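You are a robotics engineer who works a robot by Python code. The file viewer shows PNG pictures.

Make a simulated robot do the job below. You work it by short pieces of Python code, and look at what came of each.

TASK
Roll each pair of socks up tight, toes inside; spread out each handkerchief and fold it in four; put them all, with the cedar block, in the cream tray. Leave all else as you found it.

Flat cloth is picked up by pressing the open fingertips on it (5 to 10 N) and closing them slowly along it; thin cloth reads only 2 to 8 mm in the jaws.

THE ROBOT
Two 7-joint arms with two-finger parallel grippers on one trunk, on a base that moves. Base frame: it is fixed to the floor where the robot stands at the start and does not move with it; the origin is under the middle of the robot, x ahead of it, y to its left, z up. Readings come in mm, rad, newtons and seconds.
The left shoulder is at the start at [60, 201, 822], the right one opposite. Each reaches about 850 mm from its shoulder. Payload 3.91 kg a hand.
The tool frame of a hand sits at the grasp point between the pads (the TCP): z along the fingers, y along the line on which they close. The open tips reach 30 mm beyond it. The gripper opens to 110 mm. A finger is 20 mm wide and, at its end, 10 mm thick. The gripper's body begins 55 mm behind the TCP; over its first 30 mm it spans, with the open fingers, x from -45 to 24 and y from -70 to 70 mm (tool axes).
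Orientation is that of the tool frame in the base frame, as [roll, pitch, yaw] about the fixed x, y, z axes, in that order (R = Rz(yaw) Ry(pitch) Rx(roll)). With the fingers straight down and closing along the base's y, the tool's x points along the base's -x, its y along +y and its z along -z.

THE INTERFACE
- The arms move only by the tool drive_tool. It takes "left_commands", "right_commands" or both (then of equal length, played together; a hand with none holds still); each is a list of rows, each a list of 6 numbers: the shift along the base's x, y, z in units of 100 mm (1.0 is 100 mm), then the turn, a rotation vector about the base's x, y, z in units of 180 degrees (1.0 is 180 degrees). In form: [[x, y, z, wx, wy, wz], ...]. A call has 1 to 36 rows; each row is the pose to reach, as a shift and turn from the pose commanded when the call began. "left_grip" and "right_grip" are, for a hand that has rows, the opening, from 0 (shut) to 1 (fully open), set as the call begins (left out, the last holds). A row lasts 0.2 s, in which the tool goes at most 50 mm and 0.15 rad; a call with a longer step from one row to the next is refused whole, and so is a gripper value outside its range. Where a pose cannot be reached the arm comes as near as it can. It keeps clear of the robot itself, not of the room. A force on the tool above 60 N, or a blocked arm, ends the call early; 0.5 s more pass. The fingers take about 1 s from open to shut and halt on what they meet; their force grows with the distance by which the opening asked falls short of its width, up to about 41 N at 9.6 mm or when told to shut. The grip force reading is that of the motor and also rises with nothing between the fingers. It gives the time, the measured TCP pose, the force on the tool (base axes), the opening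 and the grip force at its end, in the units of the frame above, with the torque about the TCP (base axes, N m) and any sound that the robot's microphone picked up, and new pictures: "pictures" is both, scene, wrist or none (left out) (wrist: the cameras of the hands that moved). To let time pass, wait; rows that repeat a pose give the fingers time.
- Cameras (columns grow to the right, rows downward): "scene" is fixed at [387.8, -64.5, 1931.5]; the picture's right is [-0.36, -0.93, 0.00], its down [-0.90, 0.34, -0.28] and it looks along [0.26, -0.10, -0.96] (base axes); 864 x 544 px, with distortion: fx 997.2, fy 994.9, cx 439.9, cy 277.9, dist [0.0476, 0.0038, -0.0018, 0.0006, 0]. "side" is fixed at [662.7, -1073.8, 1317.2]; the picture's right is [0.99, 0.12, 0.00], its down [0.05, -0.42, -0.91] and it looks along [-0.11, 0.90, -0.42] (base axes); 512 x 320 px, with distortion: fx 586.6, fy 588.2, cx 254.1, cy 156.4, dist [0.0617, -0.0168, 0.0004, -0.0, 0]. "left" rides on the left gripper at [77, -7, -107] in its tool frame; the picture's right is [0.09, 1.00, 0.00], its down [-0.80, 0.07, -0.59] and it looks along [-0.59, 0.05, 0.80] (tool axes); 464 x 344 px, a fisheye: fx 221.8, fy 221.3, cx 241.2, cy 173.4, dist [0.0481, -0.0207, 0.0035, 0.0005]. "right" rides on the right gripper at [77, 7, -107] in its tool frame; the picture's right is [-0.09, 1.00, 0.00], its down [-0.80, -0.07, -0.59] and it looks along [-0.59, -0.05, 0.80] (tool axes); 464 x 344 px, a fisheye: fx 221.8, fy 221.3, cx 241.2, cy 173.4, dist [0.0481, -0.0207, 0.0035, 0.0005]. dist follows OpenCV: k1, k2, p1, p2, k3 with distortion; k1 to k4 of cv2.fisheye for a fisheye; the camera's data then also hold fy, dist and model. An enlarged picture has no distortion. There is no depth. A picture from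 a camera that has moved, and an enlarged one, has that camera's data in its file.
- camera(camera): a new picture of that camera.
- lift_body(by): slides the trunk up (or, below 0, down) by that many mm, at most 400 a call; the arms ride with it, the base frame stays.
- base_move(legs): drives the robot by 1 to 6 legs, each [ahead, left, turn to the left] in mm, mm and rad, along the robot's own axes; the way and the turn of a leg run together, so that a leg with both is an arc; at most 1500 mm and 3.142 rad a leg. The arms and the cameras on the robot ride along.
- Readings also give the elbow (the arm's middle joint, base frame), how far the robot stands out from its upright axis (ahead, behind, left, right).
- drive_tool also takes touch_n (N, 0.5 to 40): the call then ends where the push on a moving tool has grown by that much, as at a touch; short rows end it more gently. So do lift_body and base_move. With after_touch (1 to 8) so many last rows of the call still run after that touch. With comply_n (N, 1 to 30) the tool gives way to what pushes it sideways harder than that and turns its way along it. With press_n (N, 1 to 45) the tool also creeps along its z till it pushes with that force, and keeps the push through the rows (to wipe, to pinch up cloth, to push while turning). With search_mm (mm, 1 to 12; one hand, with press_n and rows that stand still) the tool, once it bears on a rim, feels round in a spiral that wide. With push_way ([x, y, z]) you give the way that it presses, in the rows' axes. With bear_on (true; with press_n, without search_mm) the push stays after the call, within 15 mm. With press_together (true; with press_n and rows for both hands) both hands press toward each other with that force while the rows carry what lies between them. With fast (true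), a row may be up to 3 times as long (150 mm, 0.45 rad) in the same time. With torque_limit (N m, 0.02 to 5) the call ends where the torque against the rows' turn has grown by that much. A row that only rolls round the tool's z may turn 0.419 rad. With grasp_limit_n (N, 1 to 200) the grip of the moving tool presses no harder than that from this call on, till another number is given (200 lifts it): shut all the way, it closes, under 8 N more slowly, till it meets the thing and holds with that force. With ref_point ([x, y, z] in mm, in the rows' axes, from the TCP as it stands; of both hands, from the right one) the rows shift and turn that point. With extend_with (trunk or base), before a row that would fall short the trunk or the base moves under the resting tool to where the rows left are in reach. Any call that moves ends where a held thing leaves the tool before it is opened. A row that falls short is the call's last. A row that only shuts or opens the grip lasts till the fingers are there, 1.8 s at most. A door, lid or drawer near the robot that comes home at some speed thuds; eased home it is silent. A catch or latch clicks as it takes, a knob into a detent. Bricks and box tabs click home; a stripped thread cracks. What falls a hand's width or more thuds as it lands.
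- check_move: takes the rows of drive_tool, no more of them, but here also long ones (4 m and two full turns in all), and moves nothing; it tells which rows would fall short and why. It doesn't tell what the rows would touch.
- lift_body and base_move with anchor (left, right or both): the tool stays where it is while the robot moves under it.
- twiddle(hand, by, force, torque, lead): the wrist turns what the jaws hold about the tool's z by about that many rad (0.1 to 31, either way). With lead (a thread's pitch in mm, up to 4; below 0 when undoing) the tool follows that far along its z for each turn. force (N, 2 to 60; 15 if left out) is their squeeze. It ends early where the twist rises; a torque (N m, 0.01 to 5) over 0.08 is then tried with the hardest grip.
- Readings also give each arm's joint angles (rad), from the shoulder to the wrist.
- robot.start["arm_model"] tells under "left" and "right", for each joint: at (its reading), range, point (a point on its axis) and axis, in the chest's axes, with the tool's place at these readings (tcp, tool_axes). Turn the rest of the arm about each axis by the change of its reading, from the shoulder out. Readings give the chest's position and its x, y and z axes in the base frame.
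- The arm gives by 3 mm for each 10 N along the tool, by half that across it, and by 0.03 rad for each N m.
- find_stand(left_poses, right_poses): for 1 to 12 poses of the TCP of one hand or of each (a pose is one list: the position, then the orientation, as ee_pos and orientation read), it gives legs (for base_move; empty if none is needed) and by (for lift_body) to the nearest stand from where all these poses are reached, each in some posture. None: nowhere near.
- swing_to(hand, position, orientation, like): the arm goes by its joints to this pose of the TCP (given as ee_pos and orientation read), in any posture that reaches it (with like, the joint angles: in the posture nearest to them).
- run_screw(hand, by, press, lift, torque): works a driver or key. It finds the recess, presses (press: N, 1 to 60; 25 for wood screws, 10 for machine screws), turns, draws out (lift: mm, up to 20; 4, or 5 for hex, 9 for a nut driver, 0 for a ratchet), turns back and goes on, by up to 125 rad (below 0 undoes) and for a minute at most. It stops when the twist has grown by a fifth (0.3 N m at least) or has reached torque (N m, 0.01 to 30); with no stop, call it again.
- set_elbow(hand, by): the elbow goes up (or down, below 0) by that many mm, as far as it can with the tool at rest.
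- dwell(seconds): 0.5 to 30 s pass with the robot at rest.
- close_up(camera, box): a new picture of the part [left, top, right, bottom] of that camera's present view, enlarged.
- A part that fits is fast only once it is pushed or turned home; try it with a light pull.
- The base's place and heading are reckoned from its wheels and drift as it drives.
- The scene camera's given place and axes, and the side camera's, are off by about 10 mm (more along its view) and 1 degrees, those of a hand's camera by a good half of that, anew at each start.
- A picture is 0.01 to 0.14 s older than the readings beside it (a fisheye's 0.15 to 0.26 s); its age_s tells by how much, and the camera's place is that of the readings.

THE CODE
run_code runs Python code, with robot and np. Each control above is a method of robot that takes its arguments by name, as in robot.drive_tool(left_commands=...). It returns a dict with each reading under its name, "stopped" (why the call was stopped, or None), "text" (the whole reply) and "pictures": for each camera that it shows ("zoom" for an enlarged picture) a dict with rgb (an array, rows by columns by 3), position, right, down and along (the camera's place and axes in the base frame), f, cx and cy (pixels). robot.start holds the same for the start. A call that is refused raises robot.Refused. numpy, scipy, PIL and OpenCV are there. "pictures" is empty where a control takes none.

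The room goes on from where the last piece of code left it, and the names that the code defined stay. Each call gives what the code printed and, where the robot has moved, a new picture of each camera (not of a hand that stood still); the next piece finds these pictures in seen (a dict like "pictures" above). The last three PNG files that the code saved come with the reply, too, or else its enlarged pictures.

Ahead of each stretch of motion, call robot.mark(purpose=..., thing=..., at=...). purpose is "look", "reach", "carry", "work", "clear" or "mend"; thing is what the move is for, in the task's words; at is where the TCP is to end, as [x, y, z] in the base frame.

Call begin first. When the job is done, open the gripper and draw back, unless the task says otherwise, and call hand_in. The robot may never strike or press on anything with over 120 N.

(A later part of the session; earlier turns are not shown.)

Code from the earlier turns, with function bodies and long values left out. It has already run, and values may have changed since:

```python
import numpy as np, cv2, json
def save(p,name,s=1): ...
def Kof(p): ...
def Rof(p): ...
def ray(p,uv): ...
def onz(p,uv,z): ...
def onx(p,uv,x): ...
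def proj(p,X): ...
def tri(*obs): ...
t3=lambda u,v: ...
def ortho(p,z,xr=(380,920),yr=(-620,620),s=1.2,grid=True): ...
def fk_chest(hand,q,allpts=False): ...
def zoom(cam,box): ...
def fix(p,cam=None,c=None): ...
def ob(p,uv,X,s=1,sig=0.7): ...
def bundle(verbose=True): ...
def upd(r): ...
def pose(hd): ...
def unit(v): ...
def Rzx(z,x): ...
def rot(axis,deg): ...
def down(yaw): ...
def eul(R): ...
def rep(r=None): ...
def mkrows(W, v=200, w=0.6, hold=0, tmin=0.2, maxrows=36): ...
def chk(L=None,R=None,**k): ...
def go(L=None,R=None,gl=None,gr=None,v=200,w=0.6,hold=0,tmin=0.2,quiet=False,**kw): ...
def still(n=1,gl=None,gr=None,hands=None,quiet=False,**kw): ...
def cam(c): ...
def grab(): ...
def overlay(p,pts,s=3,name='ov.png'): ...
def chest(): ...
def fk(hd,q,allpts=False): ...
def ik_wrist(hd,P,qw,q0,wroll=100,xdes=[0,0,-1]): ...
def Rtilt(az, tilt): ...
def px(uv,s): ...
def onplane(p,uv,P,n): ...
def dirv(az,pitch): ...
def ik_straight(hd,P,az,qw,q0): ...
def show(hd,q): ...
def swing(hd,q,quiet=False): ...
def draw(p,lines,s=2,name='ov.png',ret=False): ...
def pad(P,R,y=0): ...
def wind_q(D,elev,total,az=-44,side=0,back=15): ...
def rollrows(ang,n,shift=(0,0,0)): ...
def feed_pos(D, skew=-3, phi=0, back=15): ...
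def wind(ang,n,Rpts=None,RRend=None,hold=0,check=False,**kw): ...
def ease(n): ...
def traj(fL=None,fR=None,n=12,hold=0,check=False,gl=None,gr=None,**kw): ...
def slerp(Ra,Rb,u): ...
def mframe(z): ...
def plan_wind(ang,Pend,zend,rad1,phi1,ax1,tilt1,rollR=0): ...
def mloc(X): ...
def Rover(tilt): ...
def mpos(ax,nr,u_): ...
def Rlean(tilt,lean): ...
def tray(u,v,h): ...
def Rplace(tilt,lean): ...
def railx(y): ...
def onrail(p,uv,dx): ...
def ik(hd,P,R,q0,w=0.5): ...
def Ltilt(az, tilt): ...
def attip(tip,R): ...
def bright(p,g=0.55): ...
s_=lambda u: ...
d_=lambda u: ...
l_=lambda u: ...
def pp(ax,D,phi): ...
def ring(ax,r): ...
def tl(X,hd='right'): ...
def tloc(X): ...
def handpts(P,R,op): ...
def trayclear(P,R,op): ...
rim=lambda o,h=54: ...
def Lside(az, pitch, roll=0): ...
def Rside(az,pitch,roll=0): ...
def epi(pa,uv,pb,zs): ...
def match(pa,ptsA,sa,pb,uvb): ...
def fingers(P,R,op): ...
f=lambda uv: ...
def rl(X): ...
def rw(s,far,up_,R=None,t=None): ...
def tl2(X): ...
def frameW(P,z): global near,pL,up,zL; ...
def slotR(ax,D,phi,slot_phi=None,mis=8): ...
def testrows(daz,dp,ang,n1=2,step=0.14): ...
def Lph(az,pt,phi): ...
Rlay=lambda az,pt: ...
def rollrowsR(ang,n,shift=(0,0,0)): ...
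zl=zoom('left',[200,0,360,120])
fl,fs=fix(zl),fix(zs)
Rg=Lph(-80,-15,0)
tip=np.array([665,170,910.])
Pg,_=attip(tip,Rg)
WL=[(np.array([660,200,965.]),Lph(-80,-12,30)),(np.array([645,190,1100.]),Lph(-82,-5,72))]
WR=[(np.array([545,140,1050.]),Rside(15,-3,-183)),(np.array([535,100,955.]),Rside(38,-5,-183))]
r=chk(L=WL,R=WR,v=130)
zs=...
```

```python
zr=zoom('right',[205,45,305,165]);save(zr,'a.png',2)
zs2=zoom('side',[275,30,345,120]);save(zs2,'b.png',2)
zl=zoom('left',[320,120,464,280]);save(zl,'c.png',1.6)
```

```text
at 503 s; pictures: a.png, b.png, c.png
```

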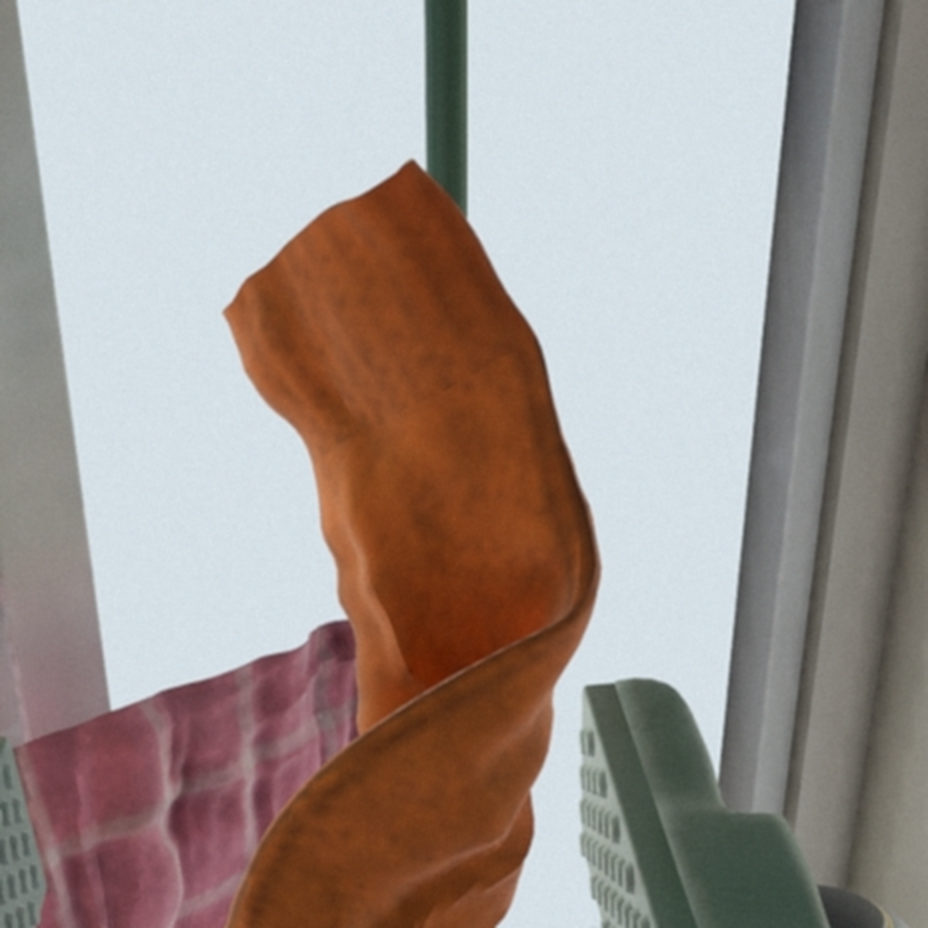

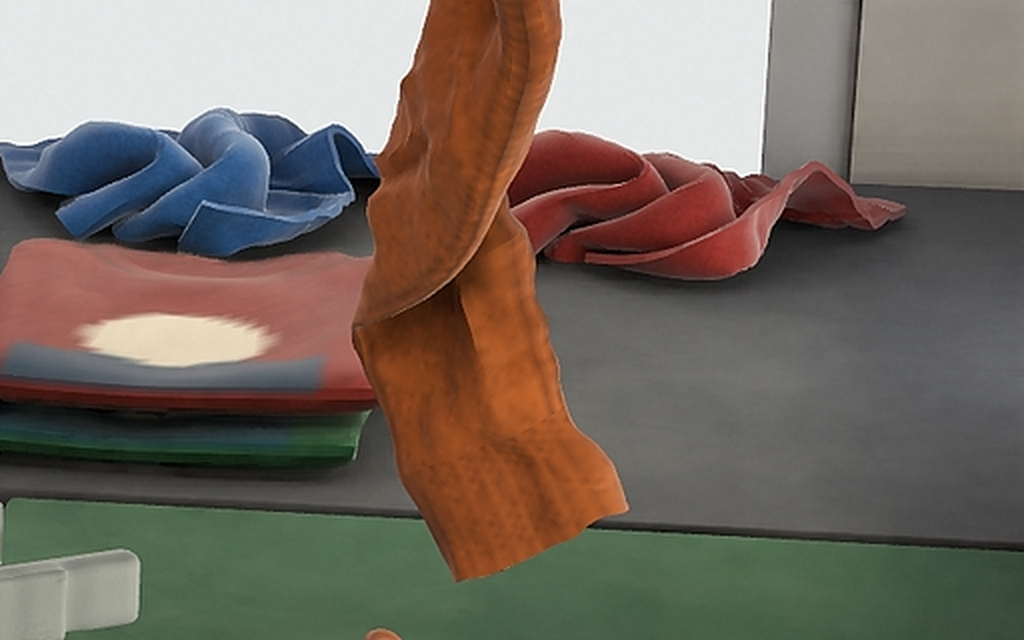

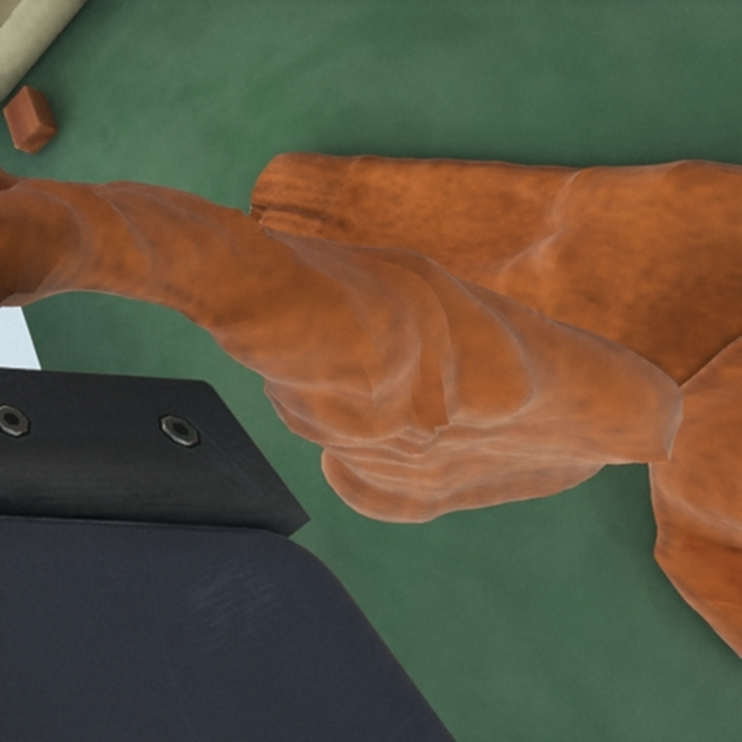

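```python
fs,fr=fix(zs2),fix(zr)
for n,(a_,b_) in {'heel corner':((458,581),(413,161)),'instep corner':((630,510),(224,312)),'band heel':((398,470),(540,345)),'band instep':((570,420),(305,440)),'kink':((354,328),(598,585))}.items():
    X,e=tri((fs,px(a_,2)),(fr,px(b_,2)));print(n,X,e)
```

```text
heel corner [620.5 206.2 838.9] [0.7, 0.7]
instep corner [675.5 200.7 867.9] [1.2, 1.2]
band heel [599.3 220.  871.6] [0.4, 0.4]
band instep [655.5 206.2 894.7] [0.2, 0.2]
kink [584.2 223.7 918. ] [0.4, 0.4]
at 503 s; pictures: none, as the robot has not moved
```

```python
PL_,RL_=pose('left')
off=np.array([620.5,206.2,838.9])-PL_
tgt=np.array([630,16,792.])
P1=tgt-off;print(P1)
WL=[(PL_+np.array([4,-120,-15]),RL_),(P1,RL_)]
Rh=Rzx(dirv(38,-50),dirv(218,-40))
WR=[(np.array([490,10,900.]),slerp(pose('right')[1],Rh,0.5)),(np.array([510,-45,880.]),Rh)]
r=chk(L=WL,R=WR,v=120)
if 'every' in r['text']:
    robot.mark(purpose='mend',thing='orange socks',at=P1.tolist())
    go(L=WL,R=WR,v=120,hold=3)
    zs=zoom('side',[230,50,390,200]);save(zs,'b.png',2)
    zr=cam('right');save(zr,'a.png',2)
    zc=zoom('scene',[170,260,380,470]);save(zc,'c.png',1.3)
```

```text
[ 6.5510e+02 -6.0000e-01  1.0532e+03]
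10 rows: every row is in reach
t=506.1 stop=None
 L p=[655.0, -0.8, 1053.2] z=[0.14, -0.99, -0.09] x=[-0.94, -0.16, 0.31] F=[1.1, 0.6, -0.3] open=2.6 gf=41.2 q=[-0.71, 0.53, -0.62, 1.38, -1.64, -1.26, -3.01]
 R p=[510.2, -45.0, 880.1] z=[0.51, 0.4, -0.76] x=[-0.6, -0.47, -0.65] F=[-0.5, -0.7, -0.9] open=59.7 gf=0.0 q=[1.41, 0.39, 2.09, 2.18, -0.82, 0.78, 0.36]
at 507 s; pictures: scene, right, left, side, b.png, a.png, c.png
```

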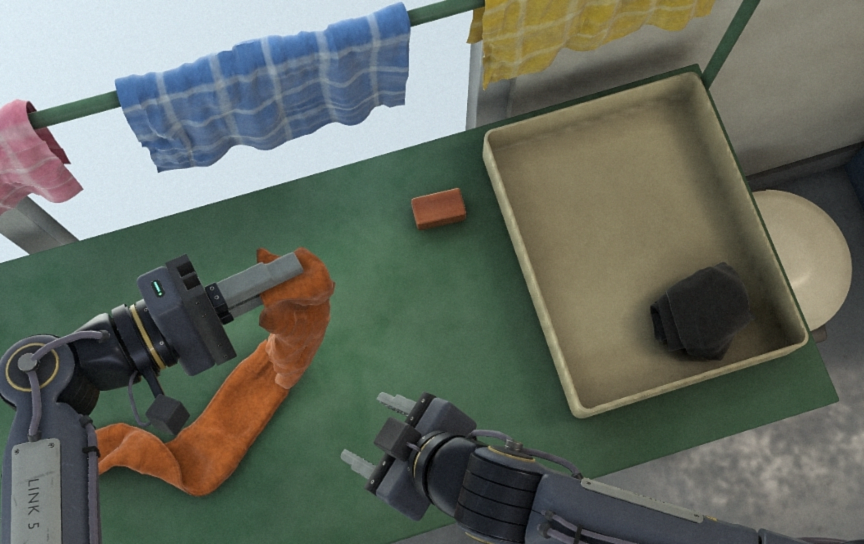

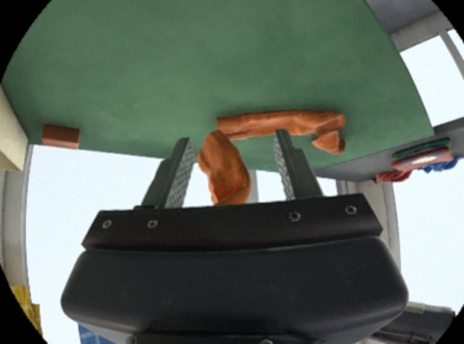

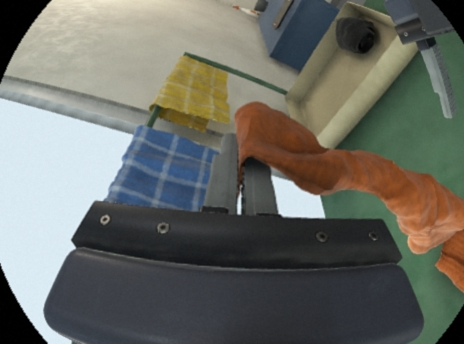

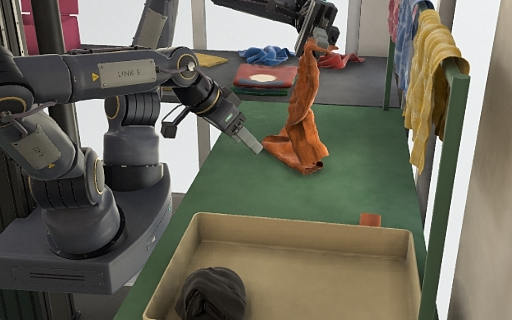

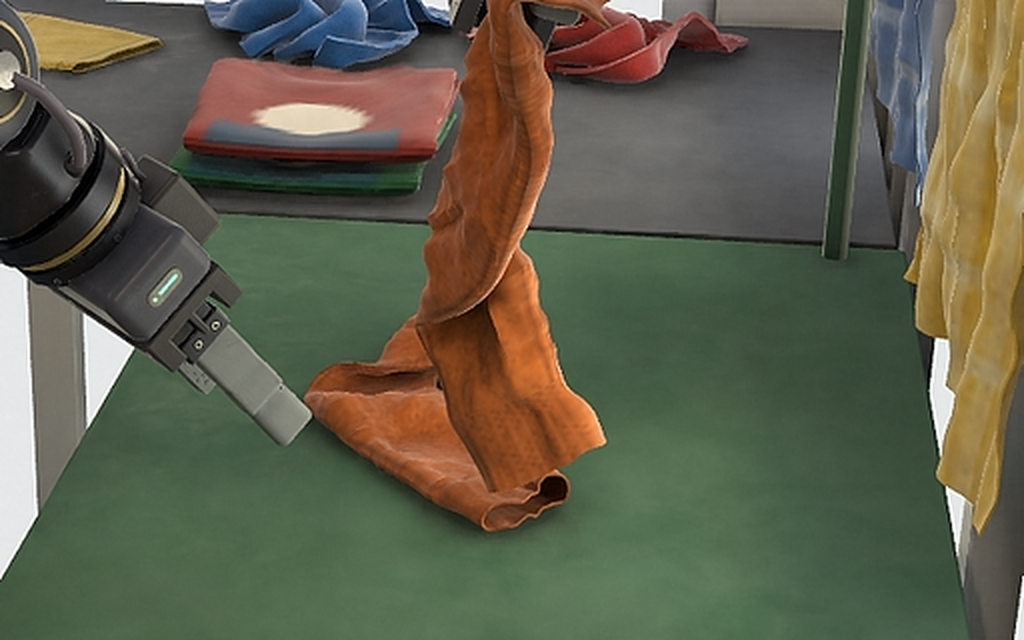

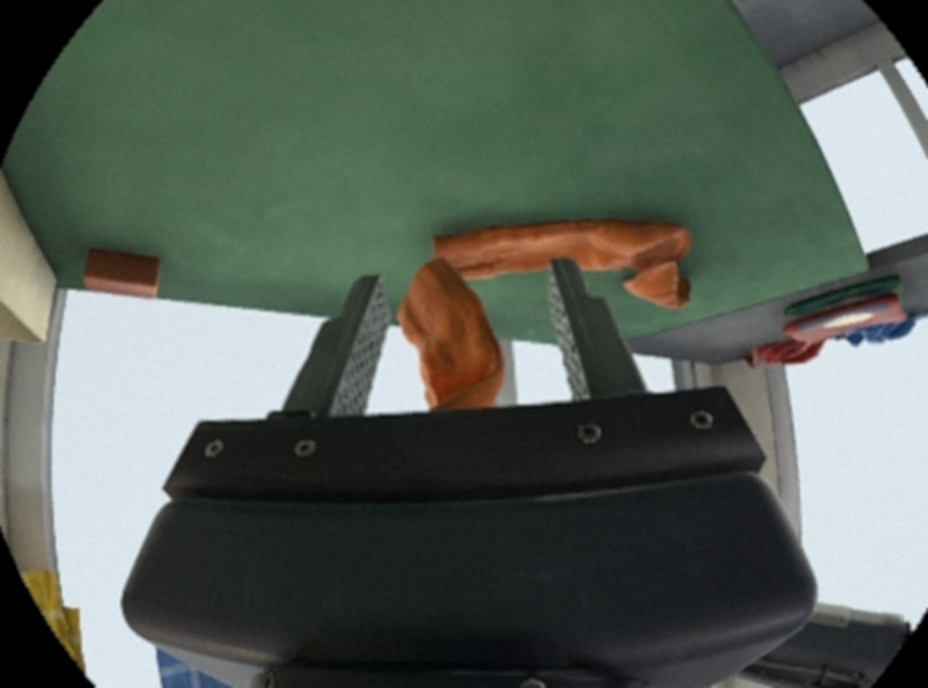

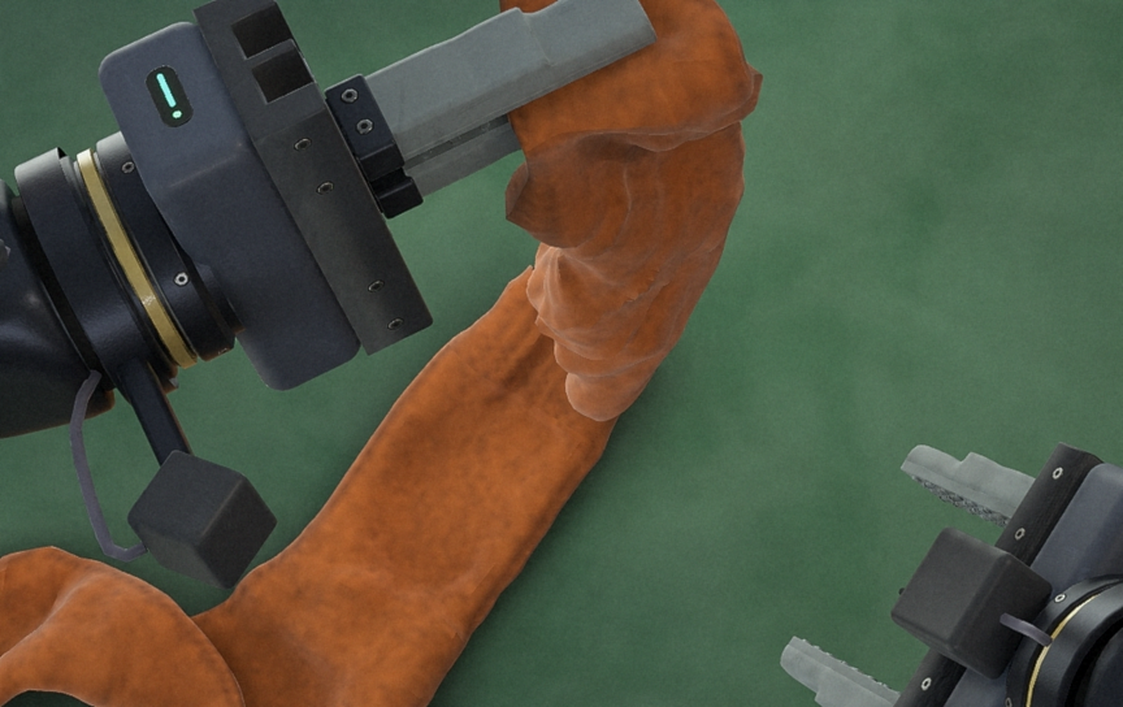

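```python
PL_,RL_=pose('left')
R4=Lph(-84,-12,66)
WL=[(np.array([655,8,1040.]),RL_),(np.array([648,70,1013.]),slerp(RL_,R4,.3)),(np.array([638,140,963.]),slerp(RL_,R4,.7)),(np.array([630,210,898.]),R4)]
r=chk(L=WL,v=[40,90,110,110])
if 'every' in r['text']:
    robot.mark(purpose='mend',thing='orange socks',at=WL[-1][0].tolist())
    go(L=WL,v=[40,90,110,110],hold=2)
    zs=zoom('side',[230,70,380,200]);save(zs,'b.png',2)
    zr=zoom('right',[180,80,380,200]);save(zr,'a.png',2)
    zc=zoom('scene',[100,300,340,510]);save(zc,'c.png',1.3)
```

```text
16 rows: every row is in reach
t=512.4 stop=None
 L p=[629.9, 210.6, 897.6] z=[0.1, -0.97, -0.21] x=[-0.9, -0.18, 0.4] F=[0.9, 1.0, -0.4] open=2.6 gf=41.5 q=[0.78, 0.56, 0.78, 1.58, -2.46, -1.19, -3.02]
 R p=[510.2, -44.4, 880.3] z=[0.51, 0.4, -0.76] x=[-0.6, -0.47, -0.65] F=[-0.3, -0.8, -0.6] open=59.7 gf=0.0 q=[1.41, 0.39, 2.09, 2.18, -0.82, 0.78, 0.36]
at 512 s; pictures: scene, left, side, b.png, a.png, c.png
```

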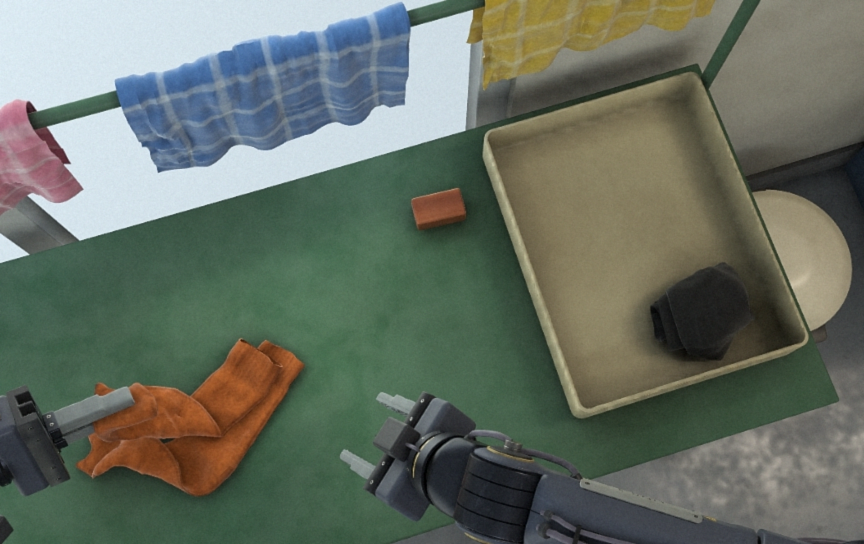

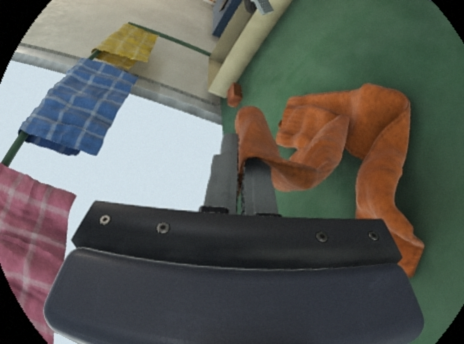

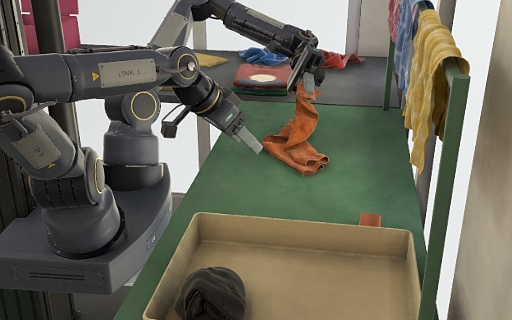

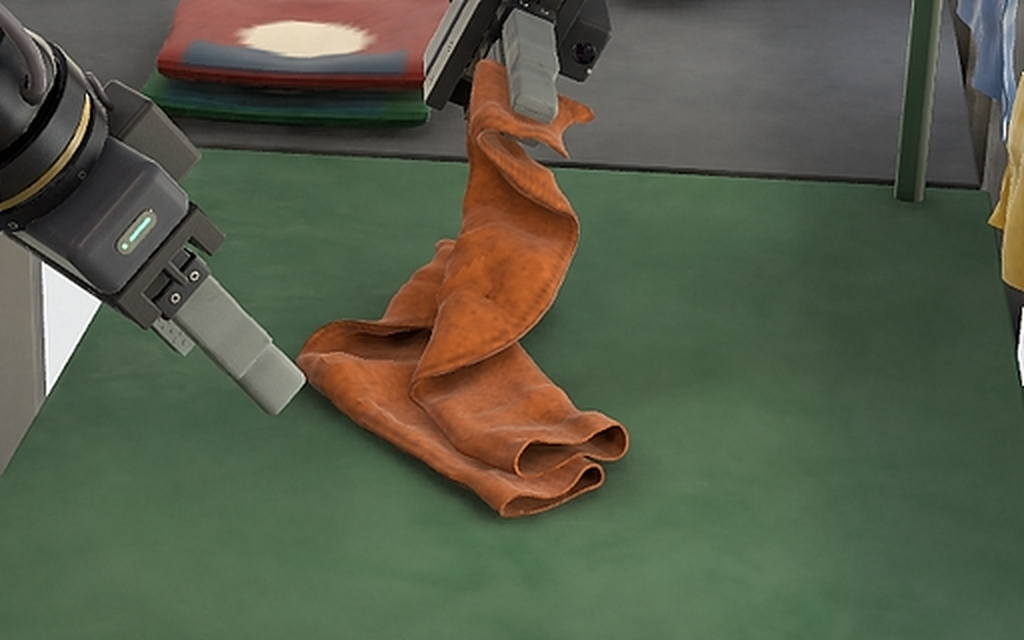

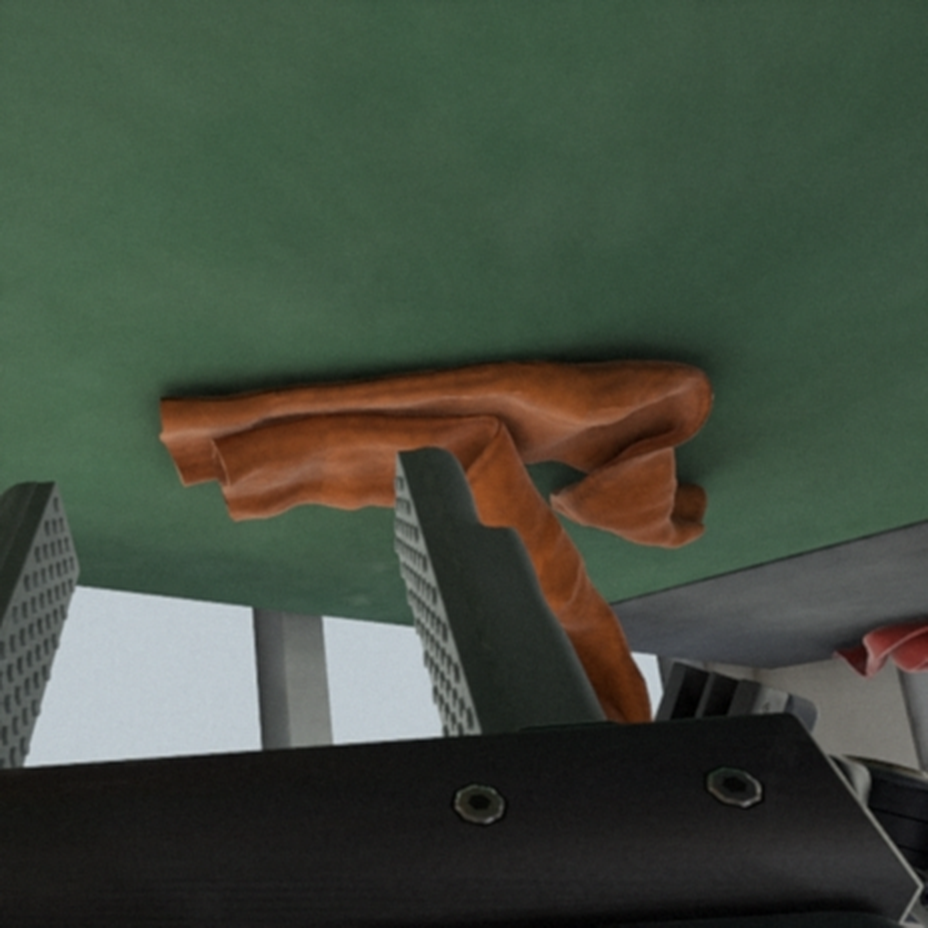

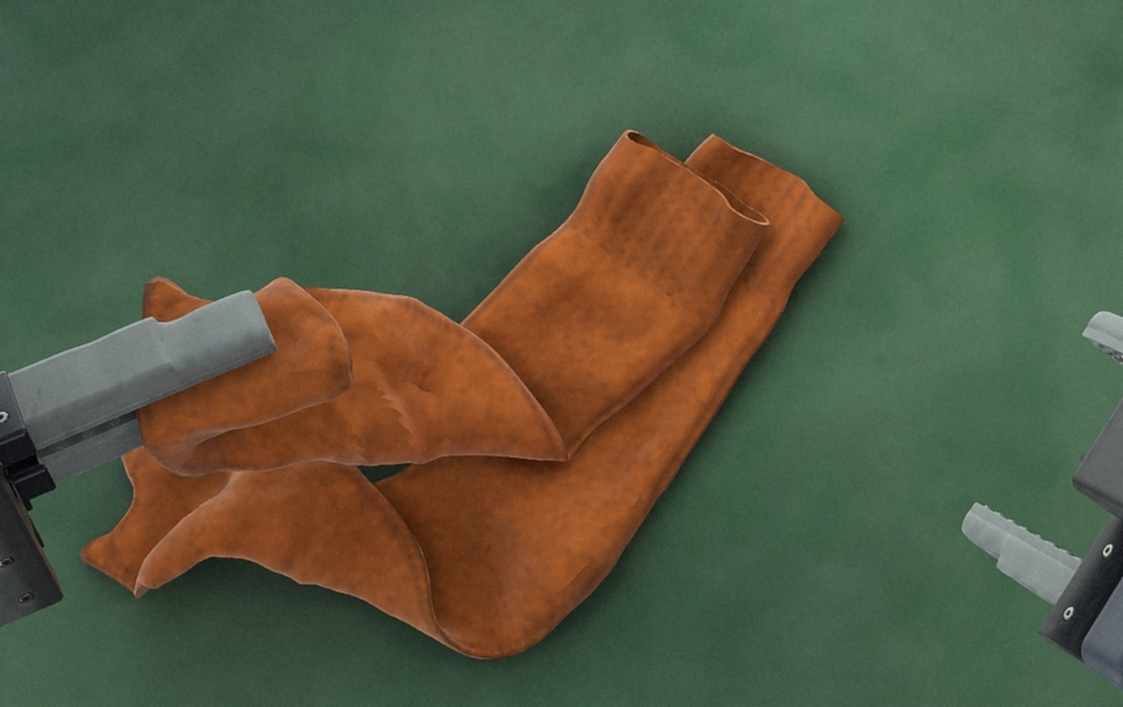

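```python
fc=fix(zc)
c=[np.array(onz(fc,px(uv,1.3),z_)).reshape(-1) for uv,z_ in [((630,130),790),((768,222),788),((713,135),777),((843,220),773),((565,460),785),((465,322),780)]]
print(np.round(c))
leg=unit(np.r_[((c[4]+c[5])/2-(c[0]+c[1])/2)[:2],0]);edge=unit(np.r_[(c[1]-c[0])[:2],0]);print(leg,edge)
legd=unit(np.array([-0.5,0.866,0]));xd=np.array([-legd[1],legd[0],0]);print(xd)
m_o=(c[0]+c[1])/2;m_i=(c[2]+c[3])/2;print((m_i-m_o)@legd,(m_i-m_o)@xd)
Cp=m_o+40*legd+xd*((m_i-m_o)@xd)/2;Cp[2]=804.5
Rp=Rzx(np.array([0,0,-1.]),xd)
draw(zc,fingers(Cp,Rp,50),1.3,'a.png')
WR=[(Cp+np.array([-45,-45,62]),slerp(pose('right')[1],Rp,0.7)),(Cp+np.array([0,0,22]),Rp),(Cp,Rp)]
r=chk(R=WR,v=[150,120,50])
```

```text
[[682.  71. 790.]
 [636.  36. 788.]
 [674.  46. 777.]
 [631.  13. 773.]
 [583. 126. 785.]
 [641. 145. 780.]]
[-0.5010569   0.86541434  0.        ] [-0.80329375 -0.59558303  0.        ]
[-0.86601905 -0.500011    0.        ]
-17.57959275364094 17.791210000940694
11 rows: every row is in reach
at 512 s; pictures: scene, side, a.png
```

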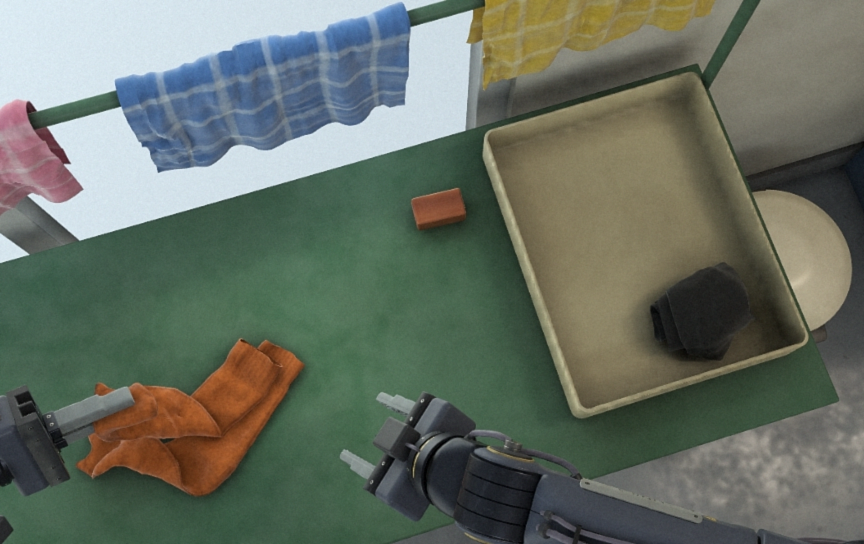

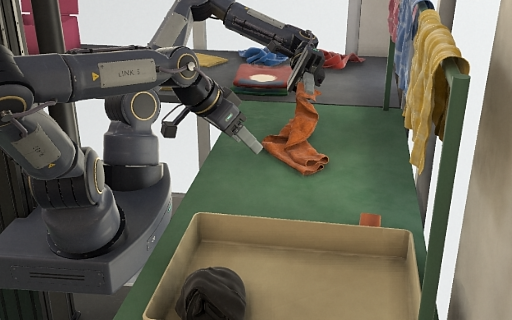

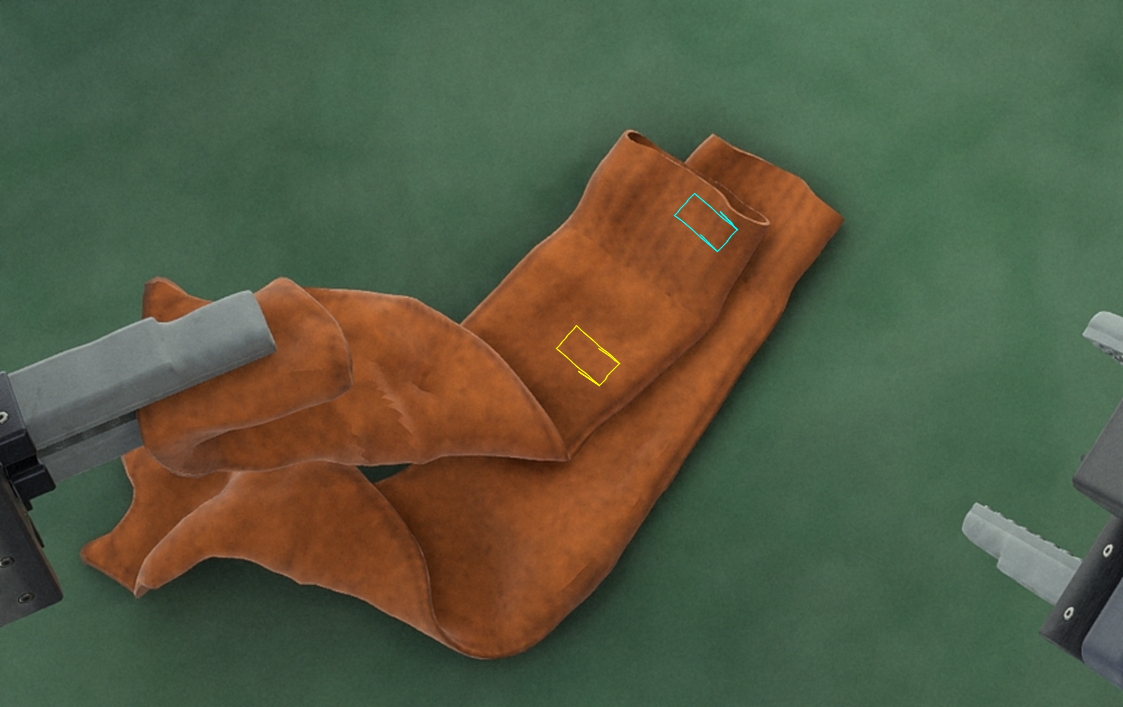

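```python
robot.mark(purpose='reach',thing='orange socks',at=Cp.tolist())
go(R=WR,gr=52,v=[150,120,50])
go(R=[(pose('right')[0],Rp)],hold=4,press_n=7)
still(4,gr=0,press_n=7,grasp_limit_n=200)
zs=zoom('side',[230,70,380,200]);save(zs,'b.png',2)
zr=zoom('right',[140,80,340,230]);save(zr,'a.png',2)
```

```text
t=515.5 stop=None
 L p=[629.5, 210.8, 897.8] z=[0.1, -0.97, -0.21] x=[-0.9, -0.18, 0.4] F=[0.9, 0.7, -0.2] open=2.6 gf=40.9 q=[0.78, 0.56, 0.78, 1.59, -2.46, -1.19, -3.02]
 R p=[631.5, 84.3, 805.2] z=[-0.0, -0.0, -1.0] x=[-0.86, -0.51, 0.0] F=[0.4, 0.1, 1.9] open=51.8 gf=0.2 q=[-0.13, 0.94, 0.86, 1.25, -0.89, 1.55, 0.49]
t=516.8 stop=None
 L p=[629.5, 210.7, 897.8] z=[0.1, -0.97, -0.21] x=[-0.9, -0.18, 0.4] F=[1.0, 0.7, -0.2] open=2.6 gf=40.8 q=[0.78, 0.56, 0.78, 1.58, -2.46, -1.19, -3.02]
 R p=[631.8, 84.3, 804.5] z=[-0.0, -0.0, -1.0] x=[-0.87, -0.5, 0.0] F=[-0.4, 0.3, 6.6] open=51.8 gf=0.1 q=[-0.13, 0.95, 0.85, 1.25, -0.89, 1.54, 0.49]
t=522.6 stop=None
 L p=[629.4, 210.6, 897.9] z=[0.1, -0.97, -0.21] x=[-0.9, -0.18, 0.4] F=[0.9, 0.8, -0.4] open=2.6 gf=41.0 q=[0.78, 0.56, 0.78, 1.58, -2.46, -1.19, -3.02]
 R p=[631.7, 84.6, 804.5] z=[0.01, -0.0, -1.0] x=[-0.87, -0.5, -0.0] F=[0.5, -0.5, 7.6] open=7.3 gf=15.8 q=[-0.13, 0.94, 0.85, 1.25, -0.89, 1.53, 0.5]
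at 523 s; pictures: scene, right, side, b.png, a.png
```

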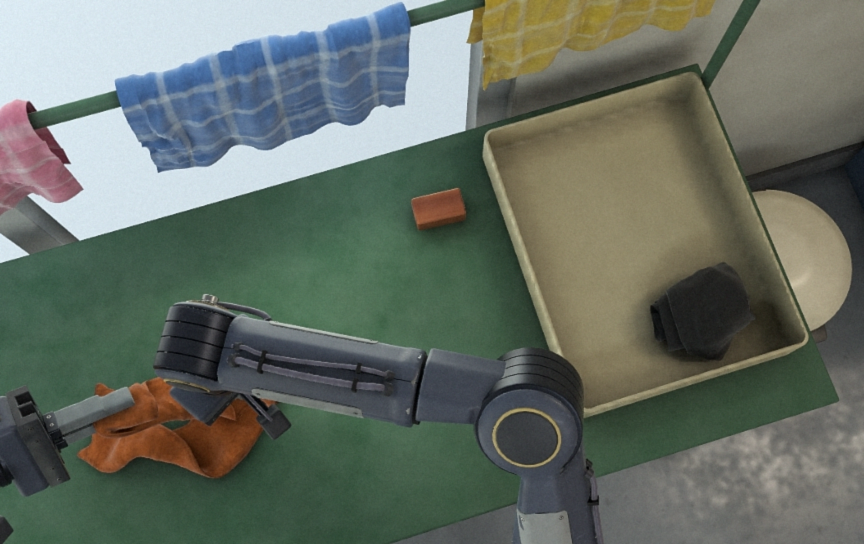

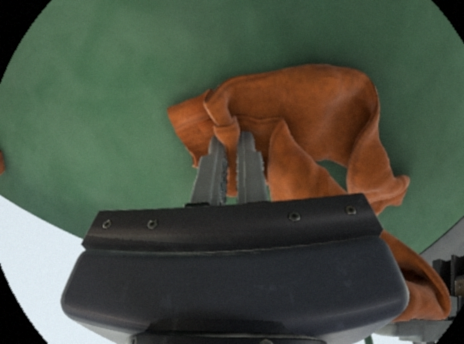

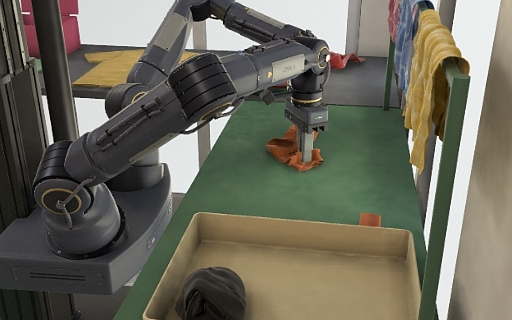

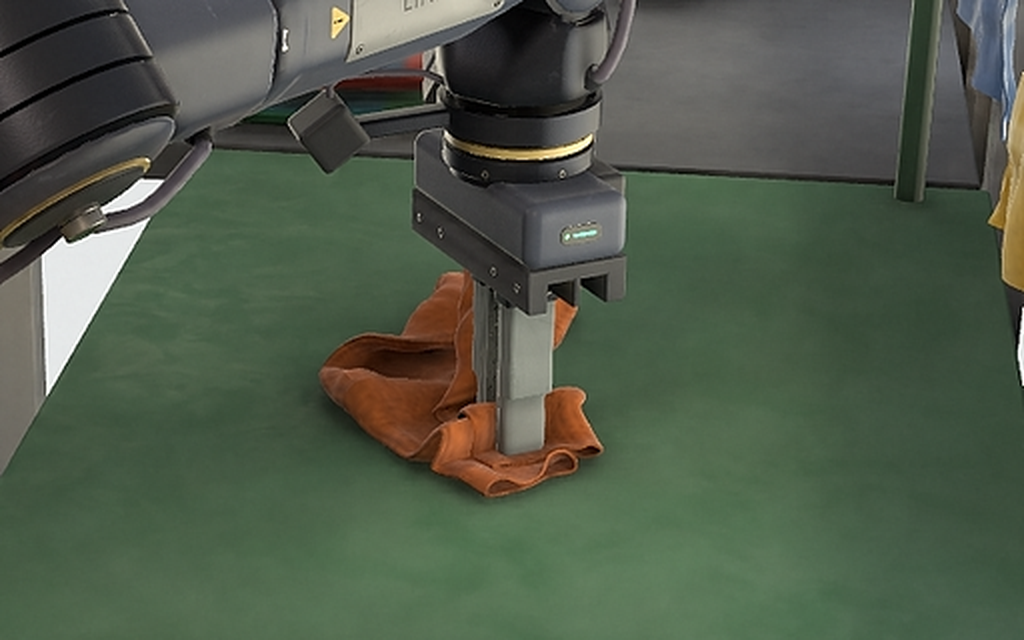

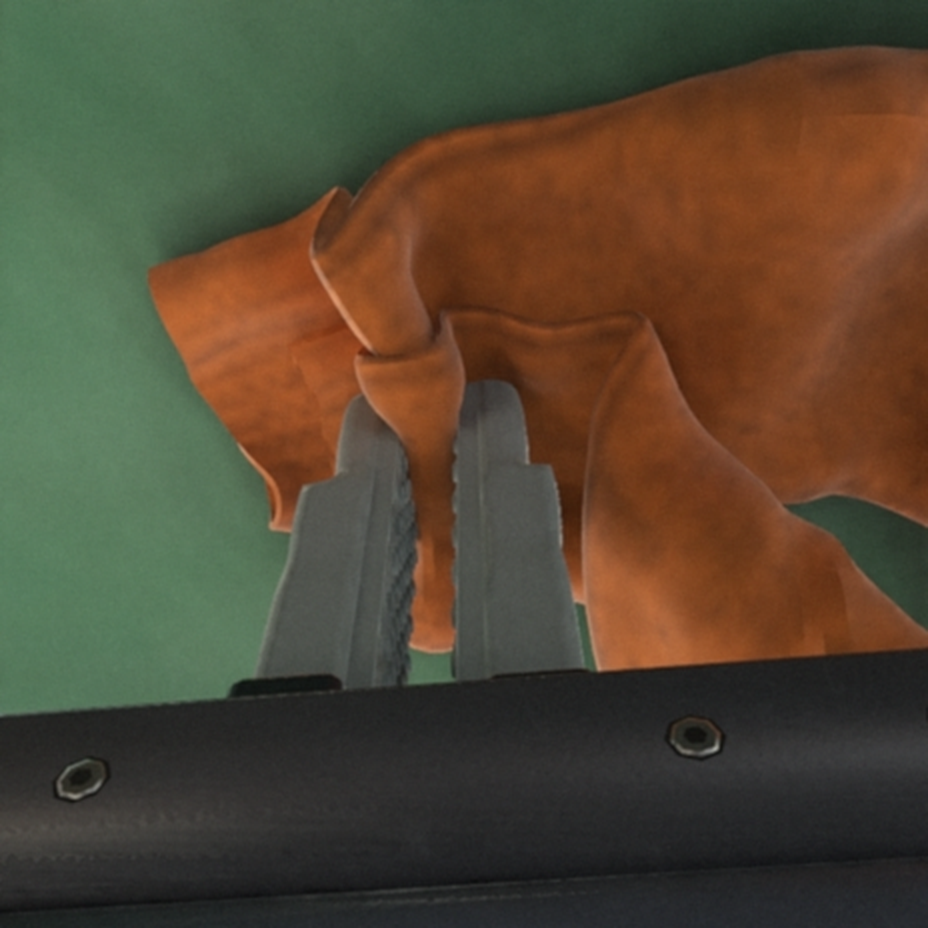

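```python
PL_,RL_=pose('left');PR_,RR_=pose('right')
frameW((590,-110,885),dirv(-44,0))
R3=Rover(58);P3,_=attip(np.array([585,-110,1108.]),R3)
WR=[(PR_+np.array([0,2,8]),RR_),(np.array([625,95,885.]),slerp(RR_,R3,0.15)),(np.array([600,10,1030.]),slerp(RR_,R3,0.6)),(P3,R3)]
WL=[(PL_+np.array([0,5,2]),RL_),(PL_+np.array([5,75,20]),Lph(-78,-16,55)),(np.array([530,220,945.]),Lph(-58,-23,25)),(np.array([470,30,955.]),Lph(-44,-27,0))]
r=chk(L=WL,R=WR,v=[14,120,170,170],w=0.7)
if 'every' in r['text']:
    robot.mark(purpose='carry',thing='orange socks',at=P3.tolist())
    go(L=WL,R=WR,gl=70,v=[14,120,170,170],w=0.7,hold=3)
    robot.dwell(seconds=0.8)
    zs=zoom('side',[200,0,380,190]);save(zs,'b.png',2)
    zl=cam('left');save(zl,'a.png',2)
    zc=zoom('scene',[280,200,520,420]);save(zc,'c.png',1.3)
```

```text
21 rows: every row is in reach
t=529.0 stop=None
 L p=[470.6, 30.0, 955.7] z=[0.64, -0.62, -0.45] x=[0.33, -0.32, 0.89] F=[0.9, 0.6, -0.2] open=70.3 gf=0.1 q=[0.81, -0.75, 1.13, 2.23, -1.74, -0.7, -1.31]
 R p=[566.8, -130.4, 1120.8] z=[0.59, 0.61, -0.53] x=[0.71, -0.7, -0.0] F=[-0.9, -0.6, -1.3] open=7.3 gf=13.7 q=[1.12, 0.65, 2.24, 1.43, -0.83, 1.33, -1.59]
at 530 s; pictures: scene, right, left, side, b.png, a.png, c.png
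```

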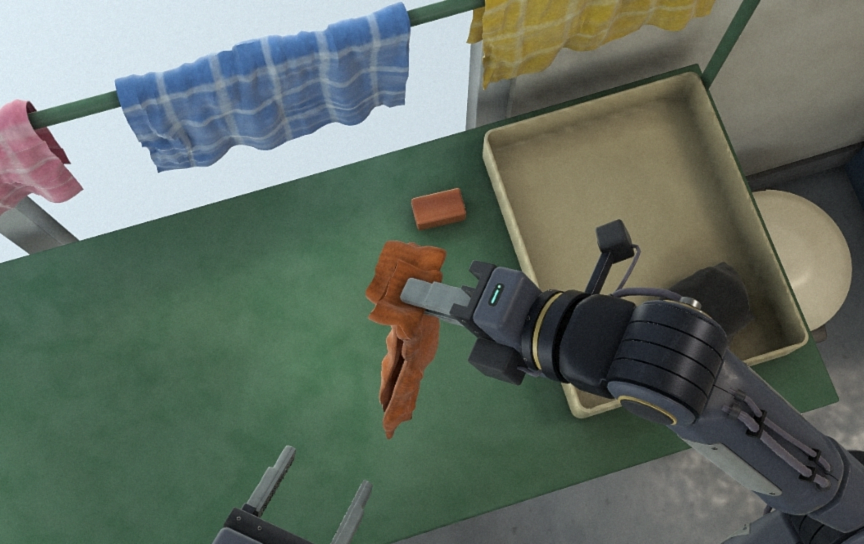

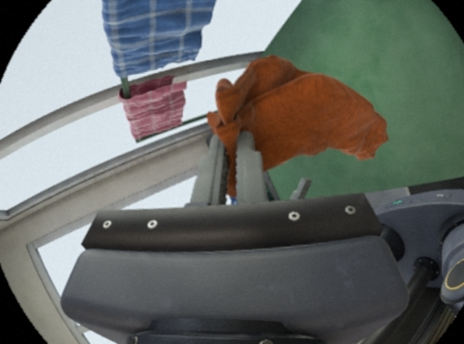

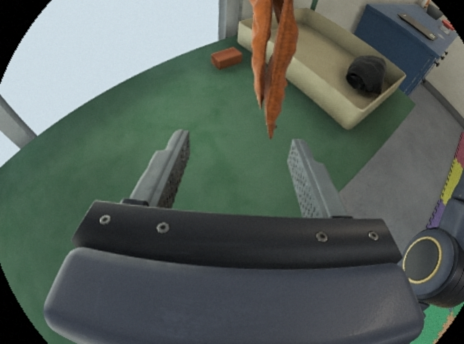

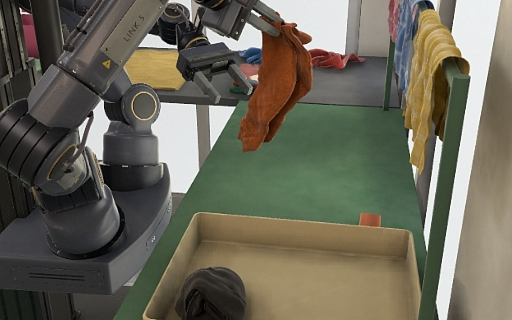

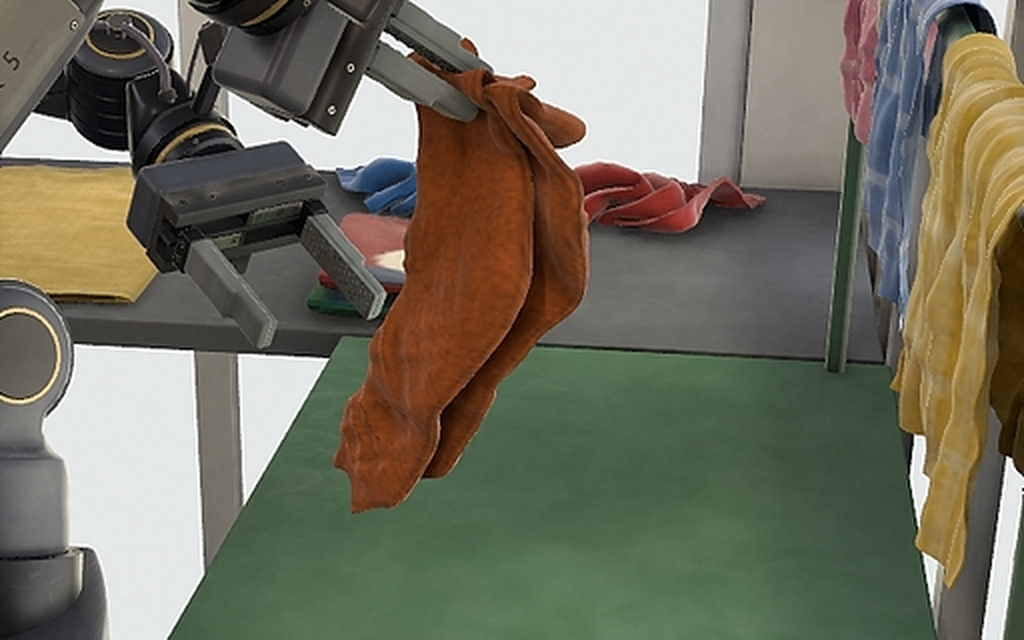

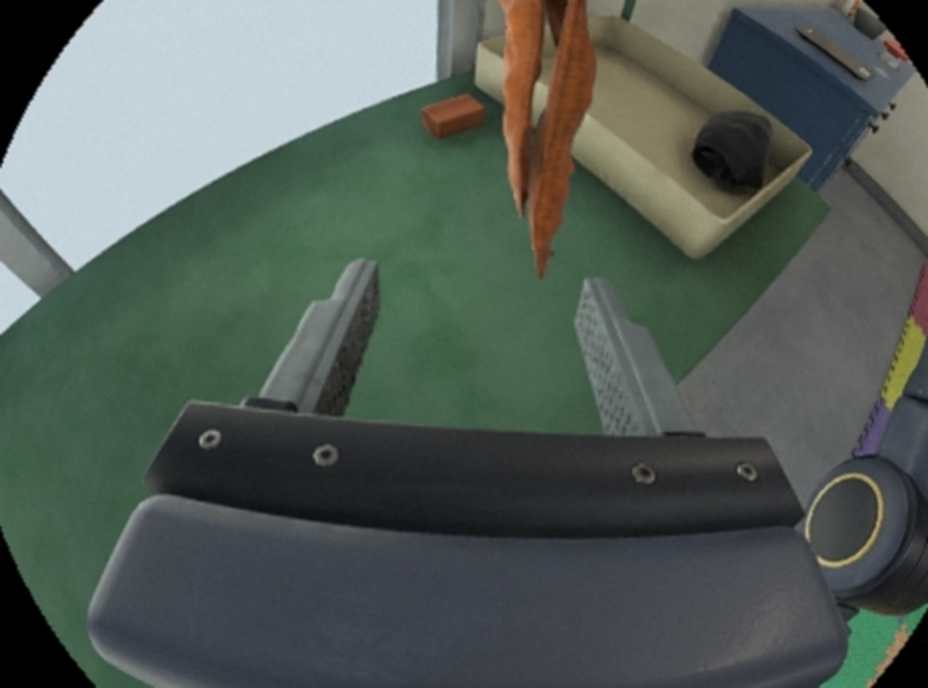

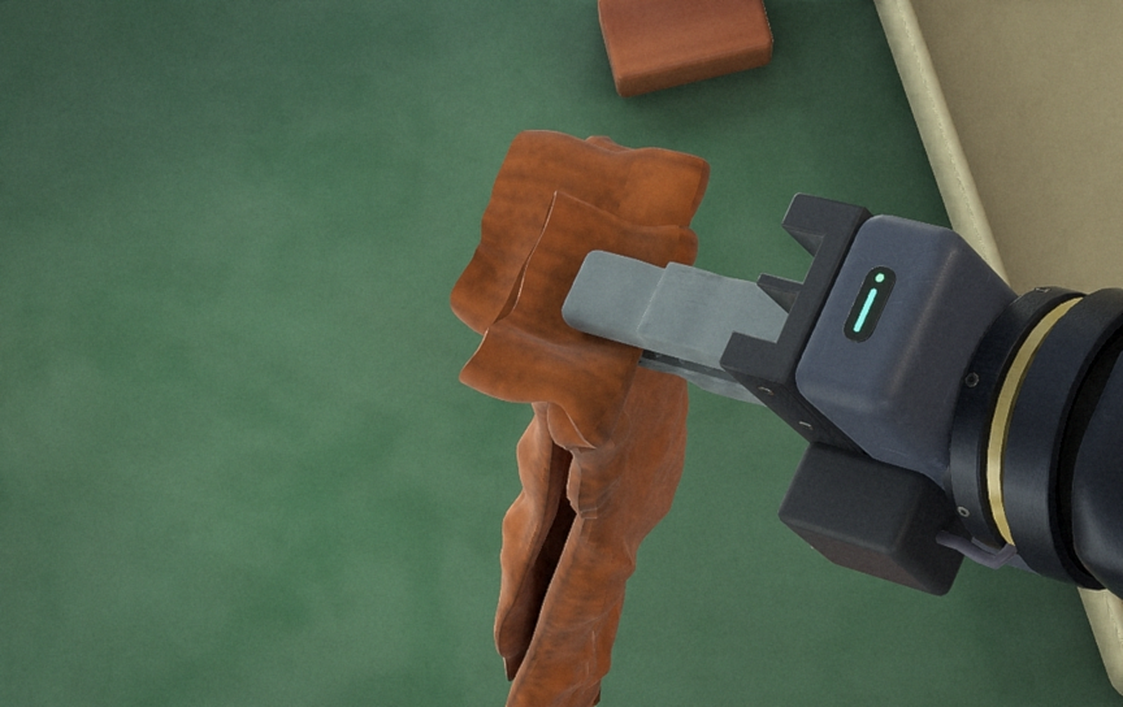

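```python
zs2=zoom('side',[222,85,312,160]);save(zs2,'b.png',2)
zl=zoom('left',[220,20,330,150]);save(zl,'a.png',2)
zc=zoom('scene',[340,315,470,450]);save(zc,'c.png',1.3)
```

```text
at 530 s; pictures: b.png, a.png, c.png
```

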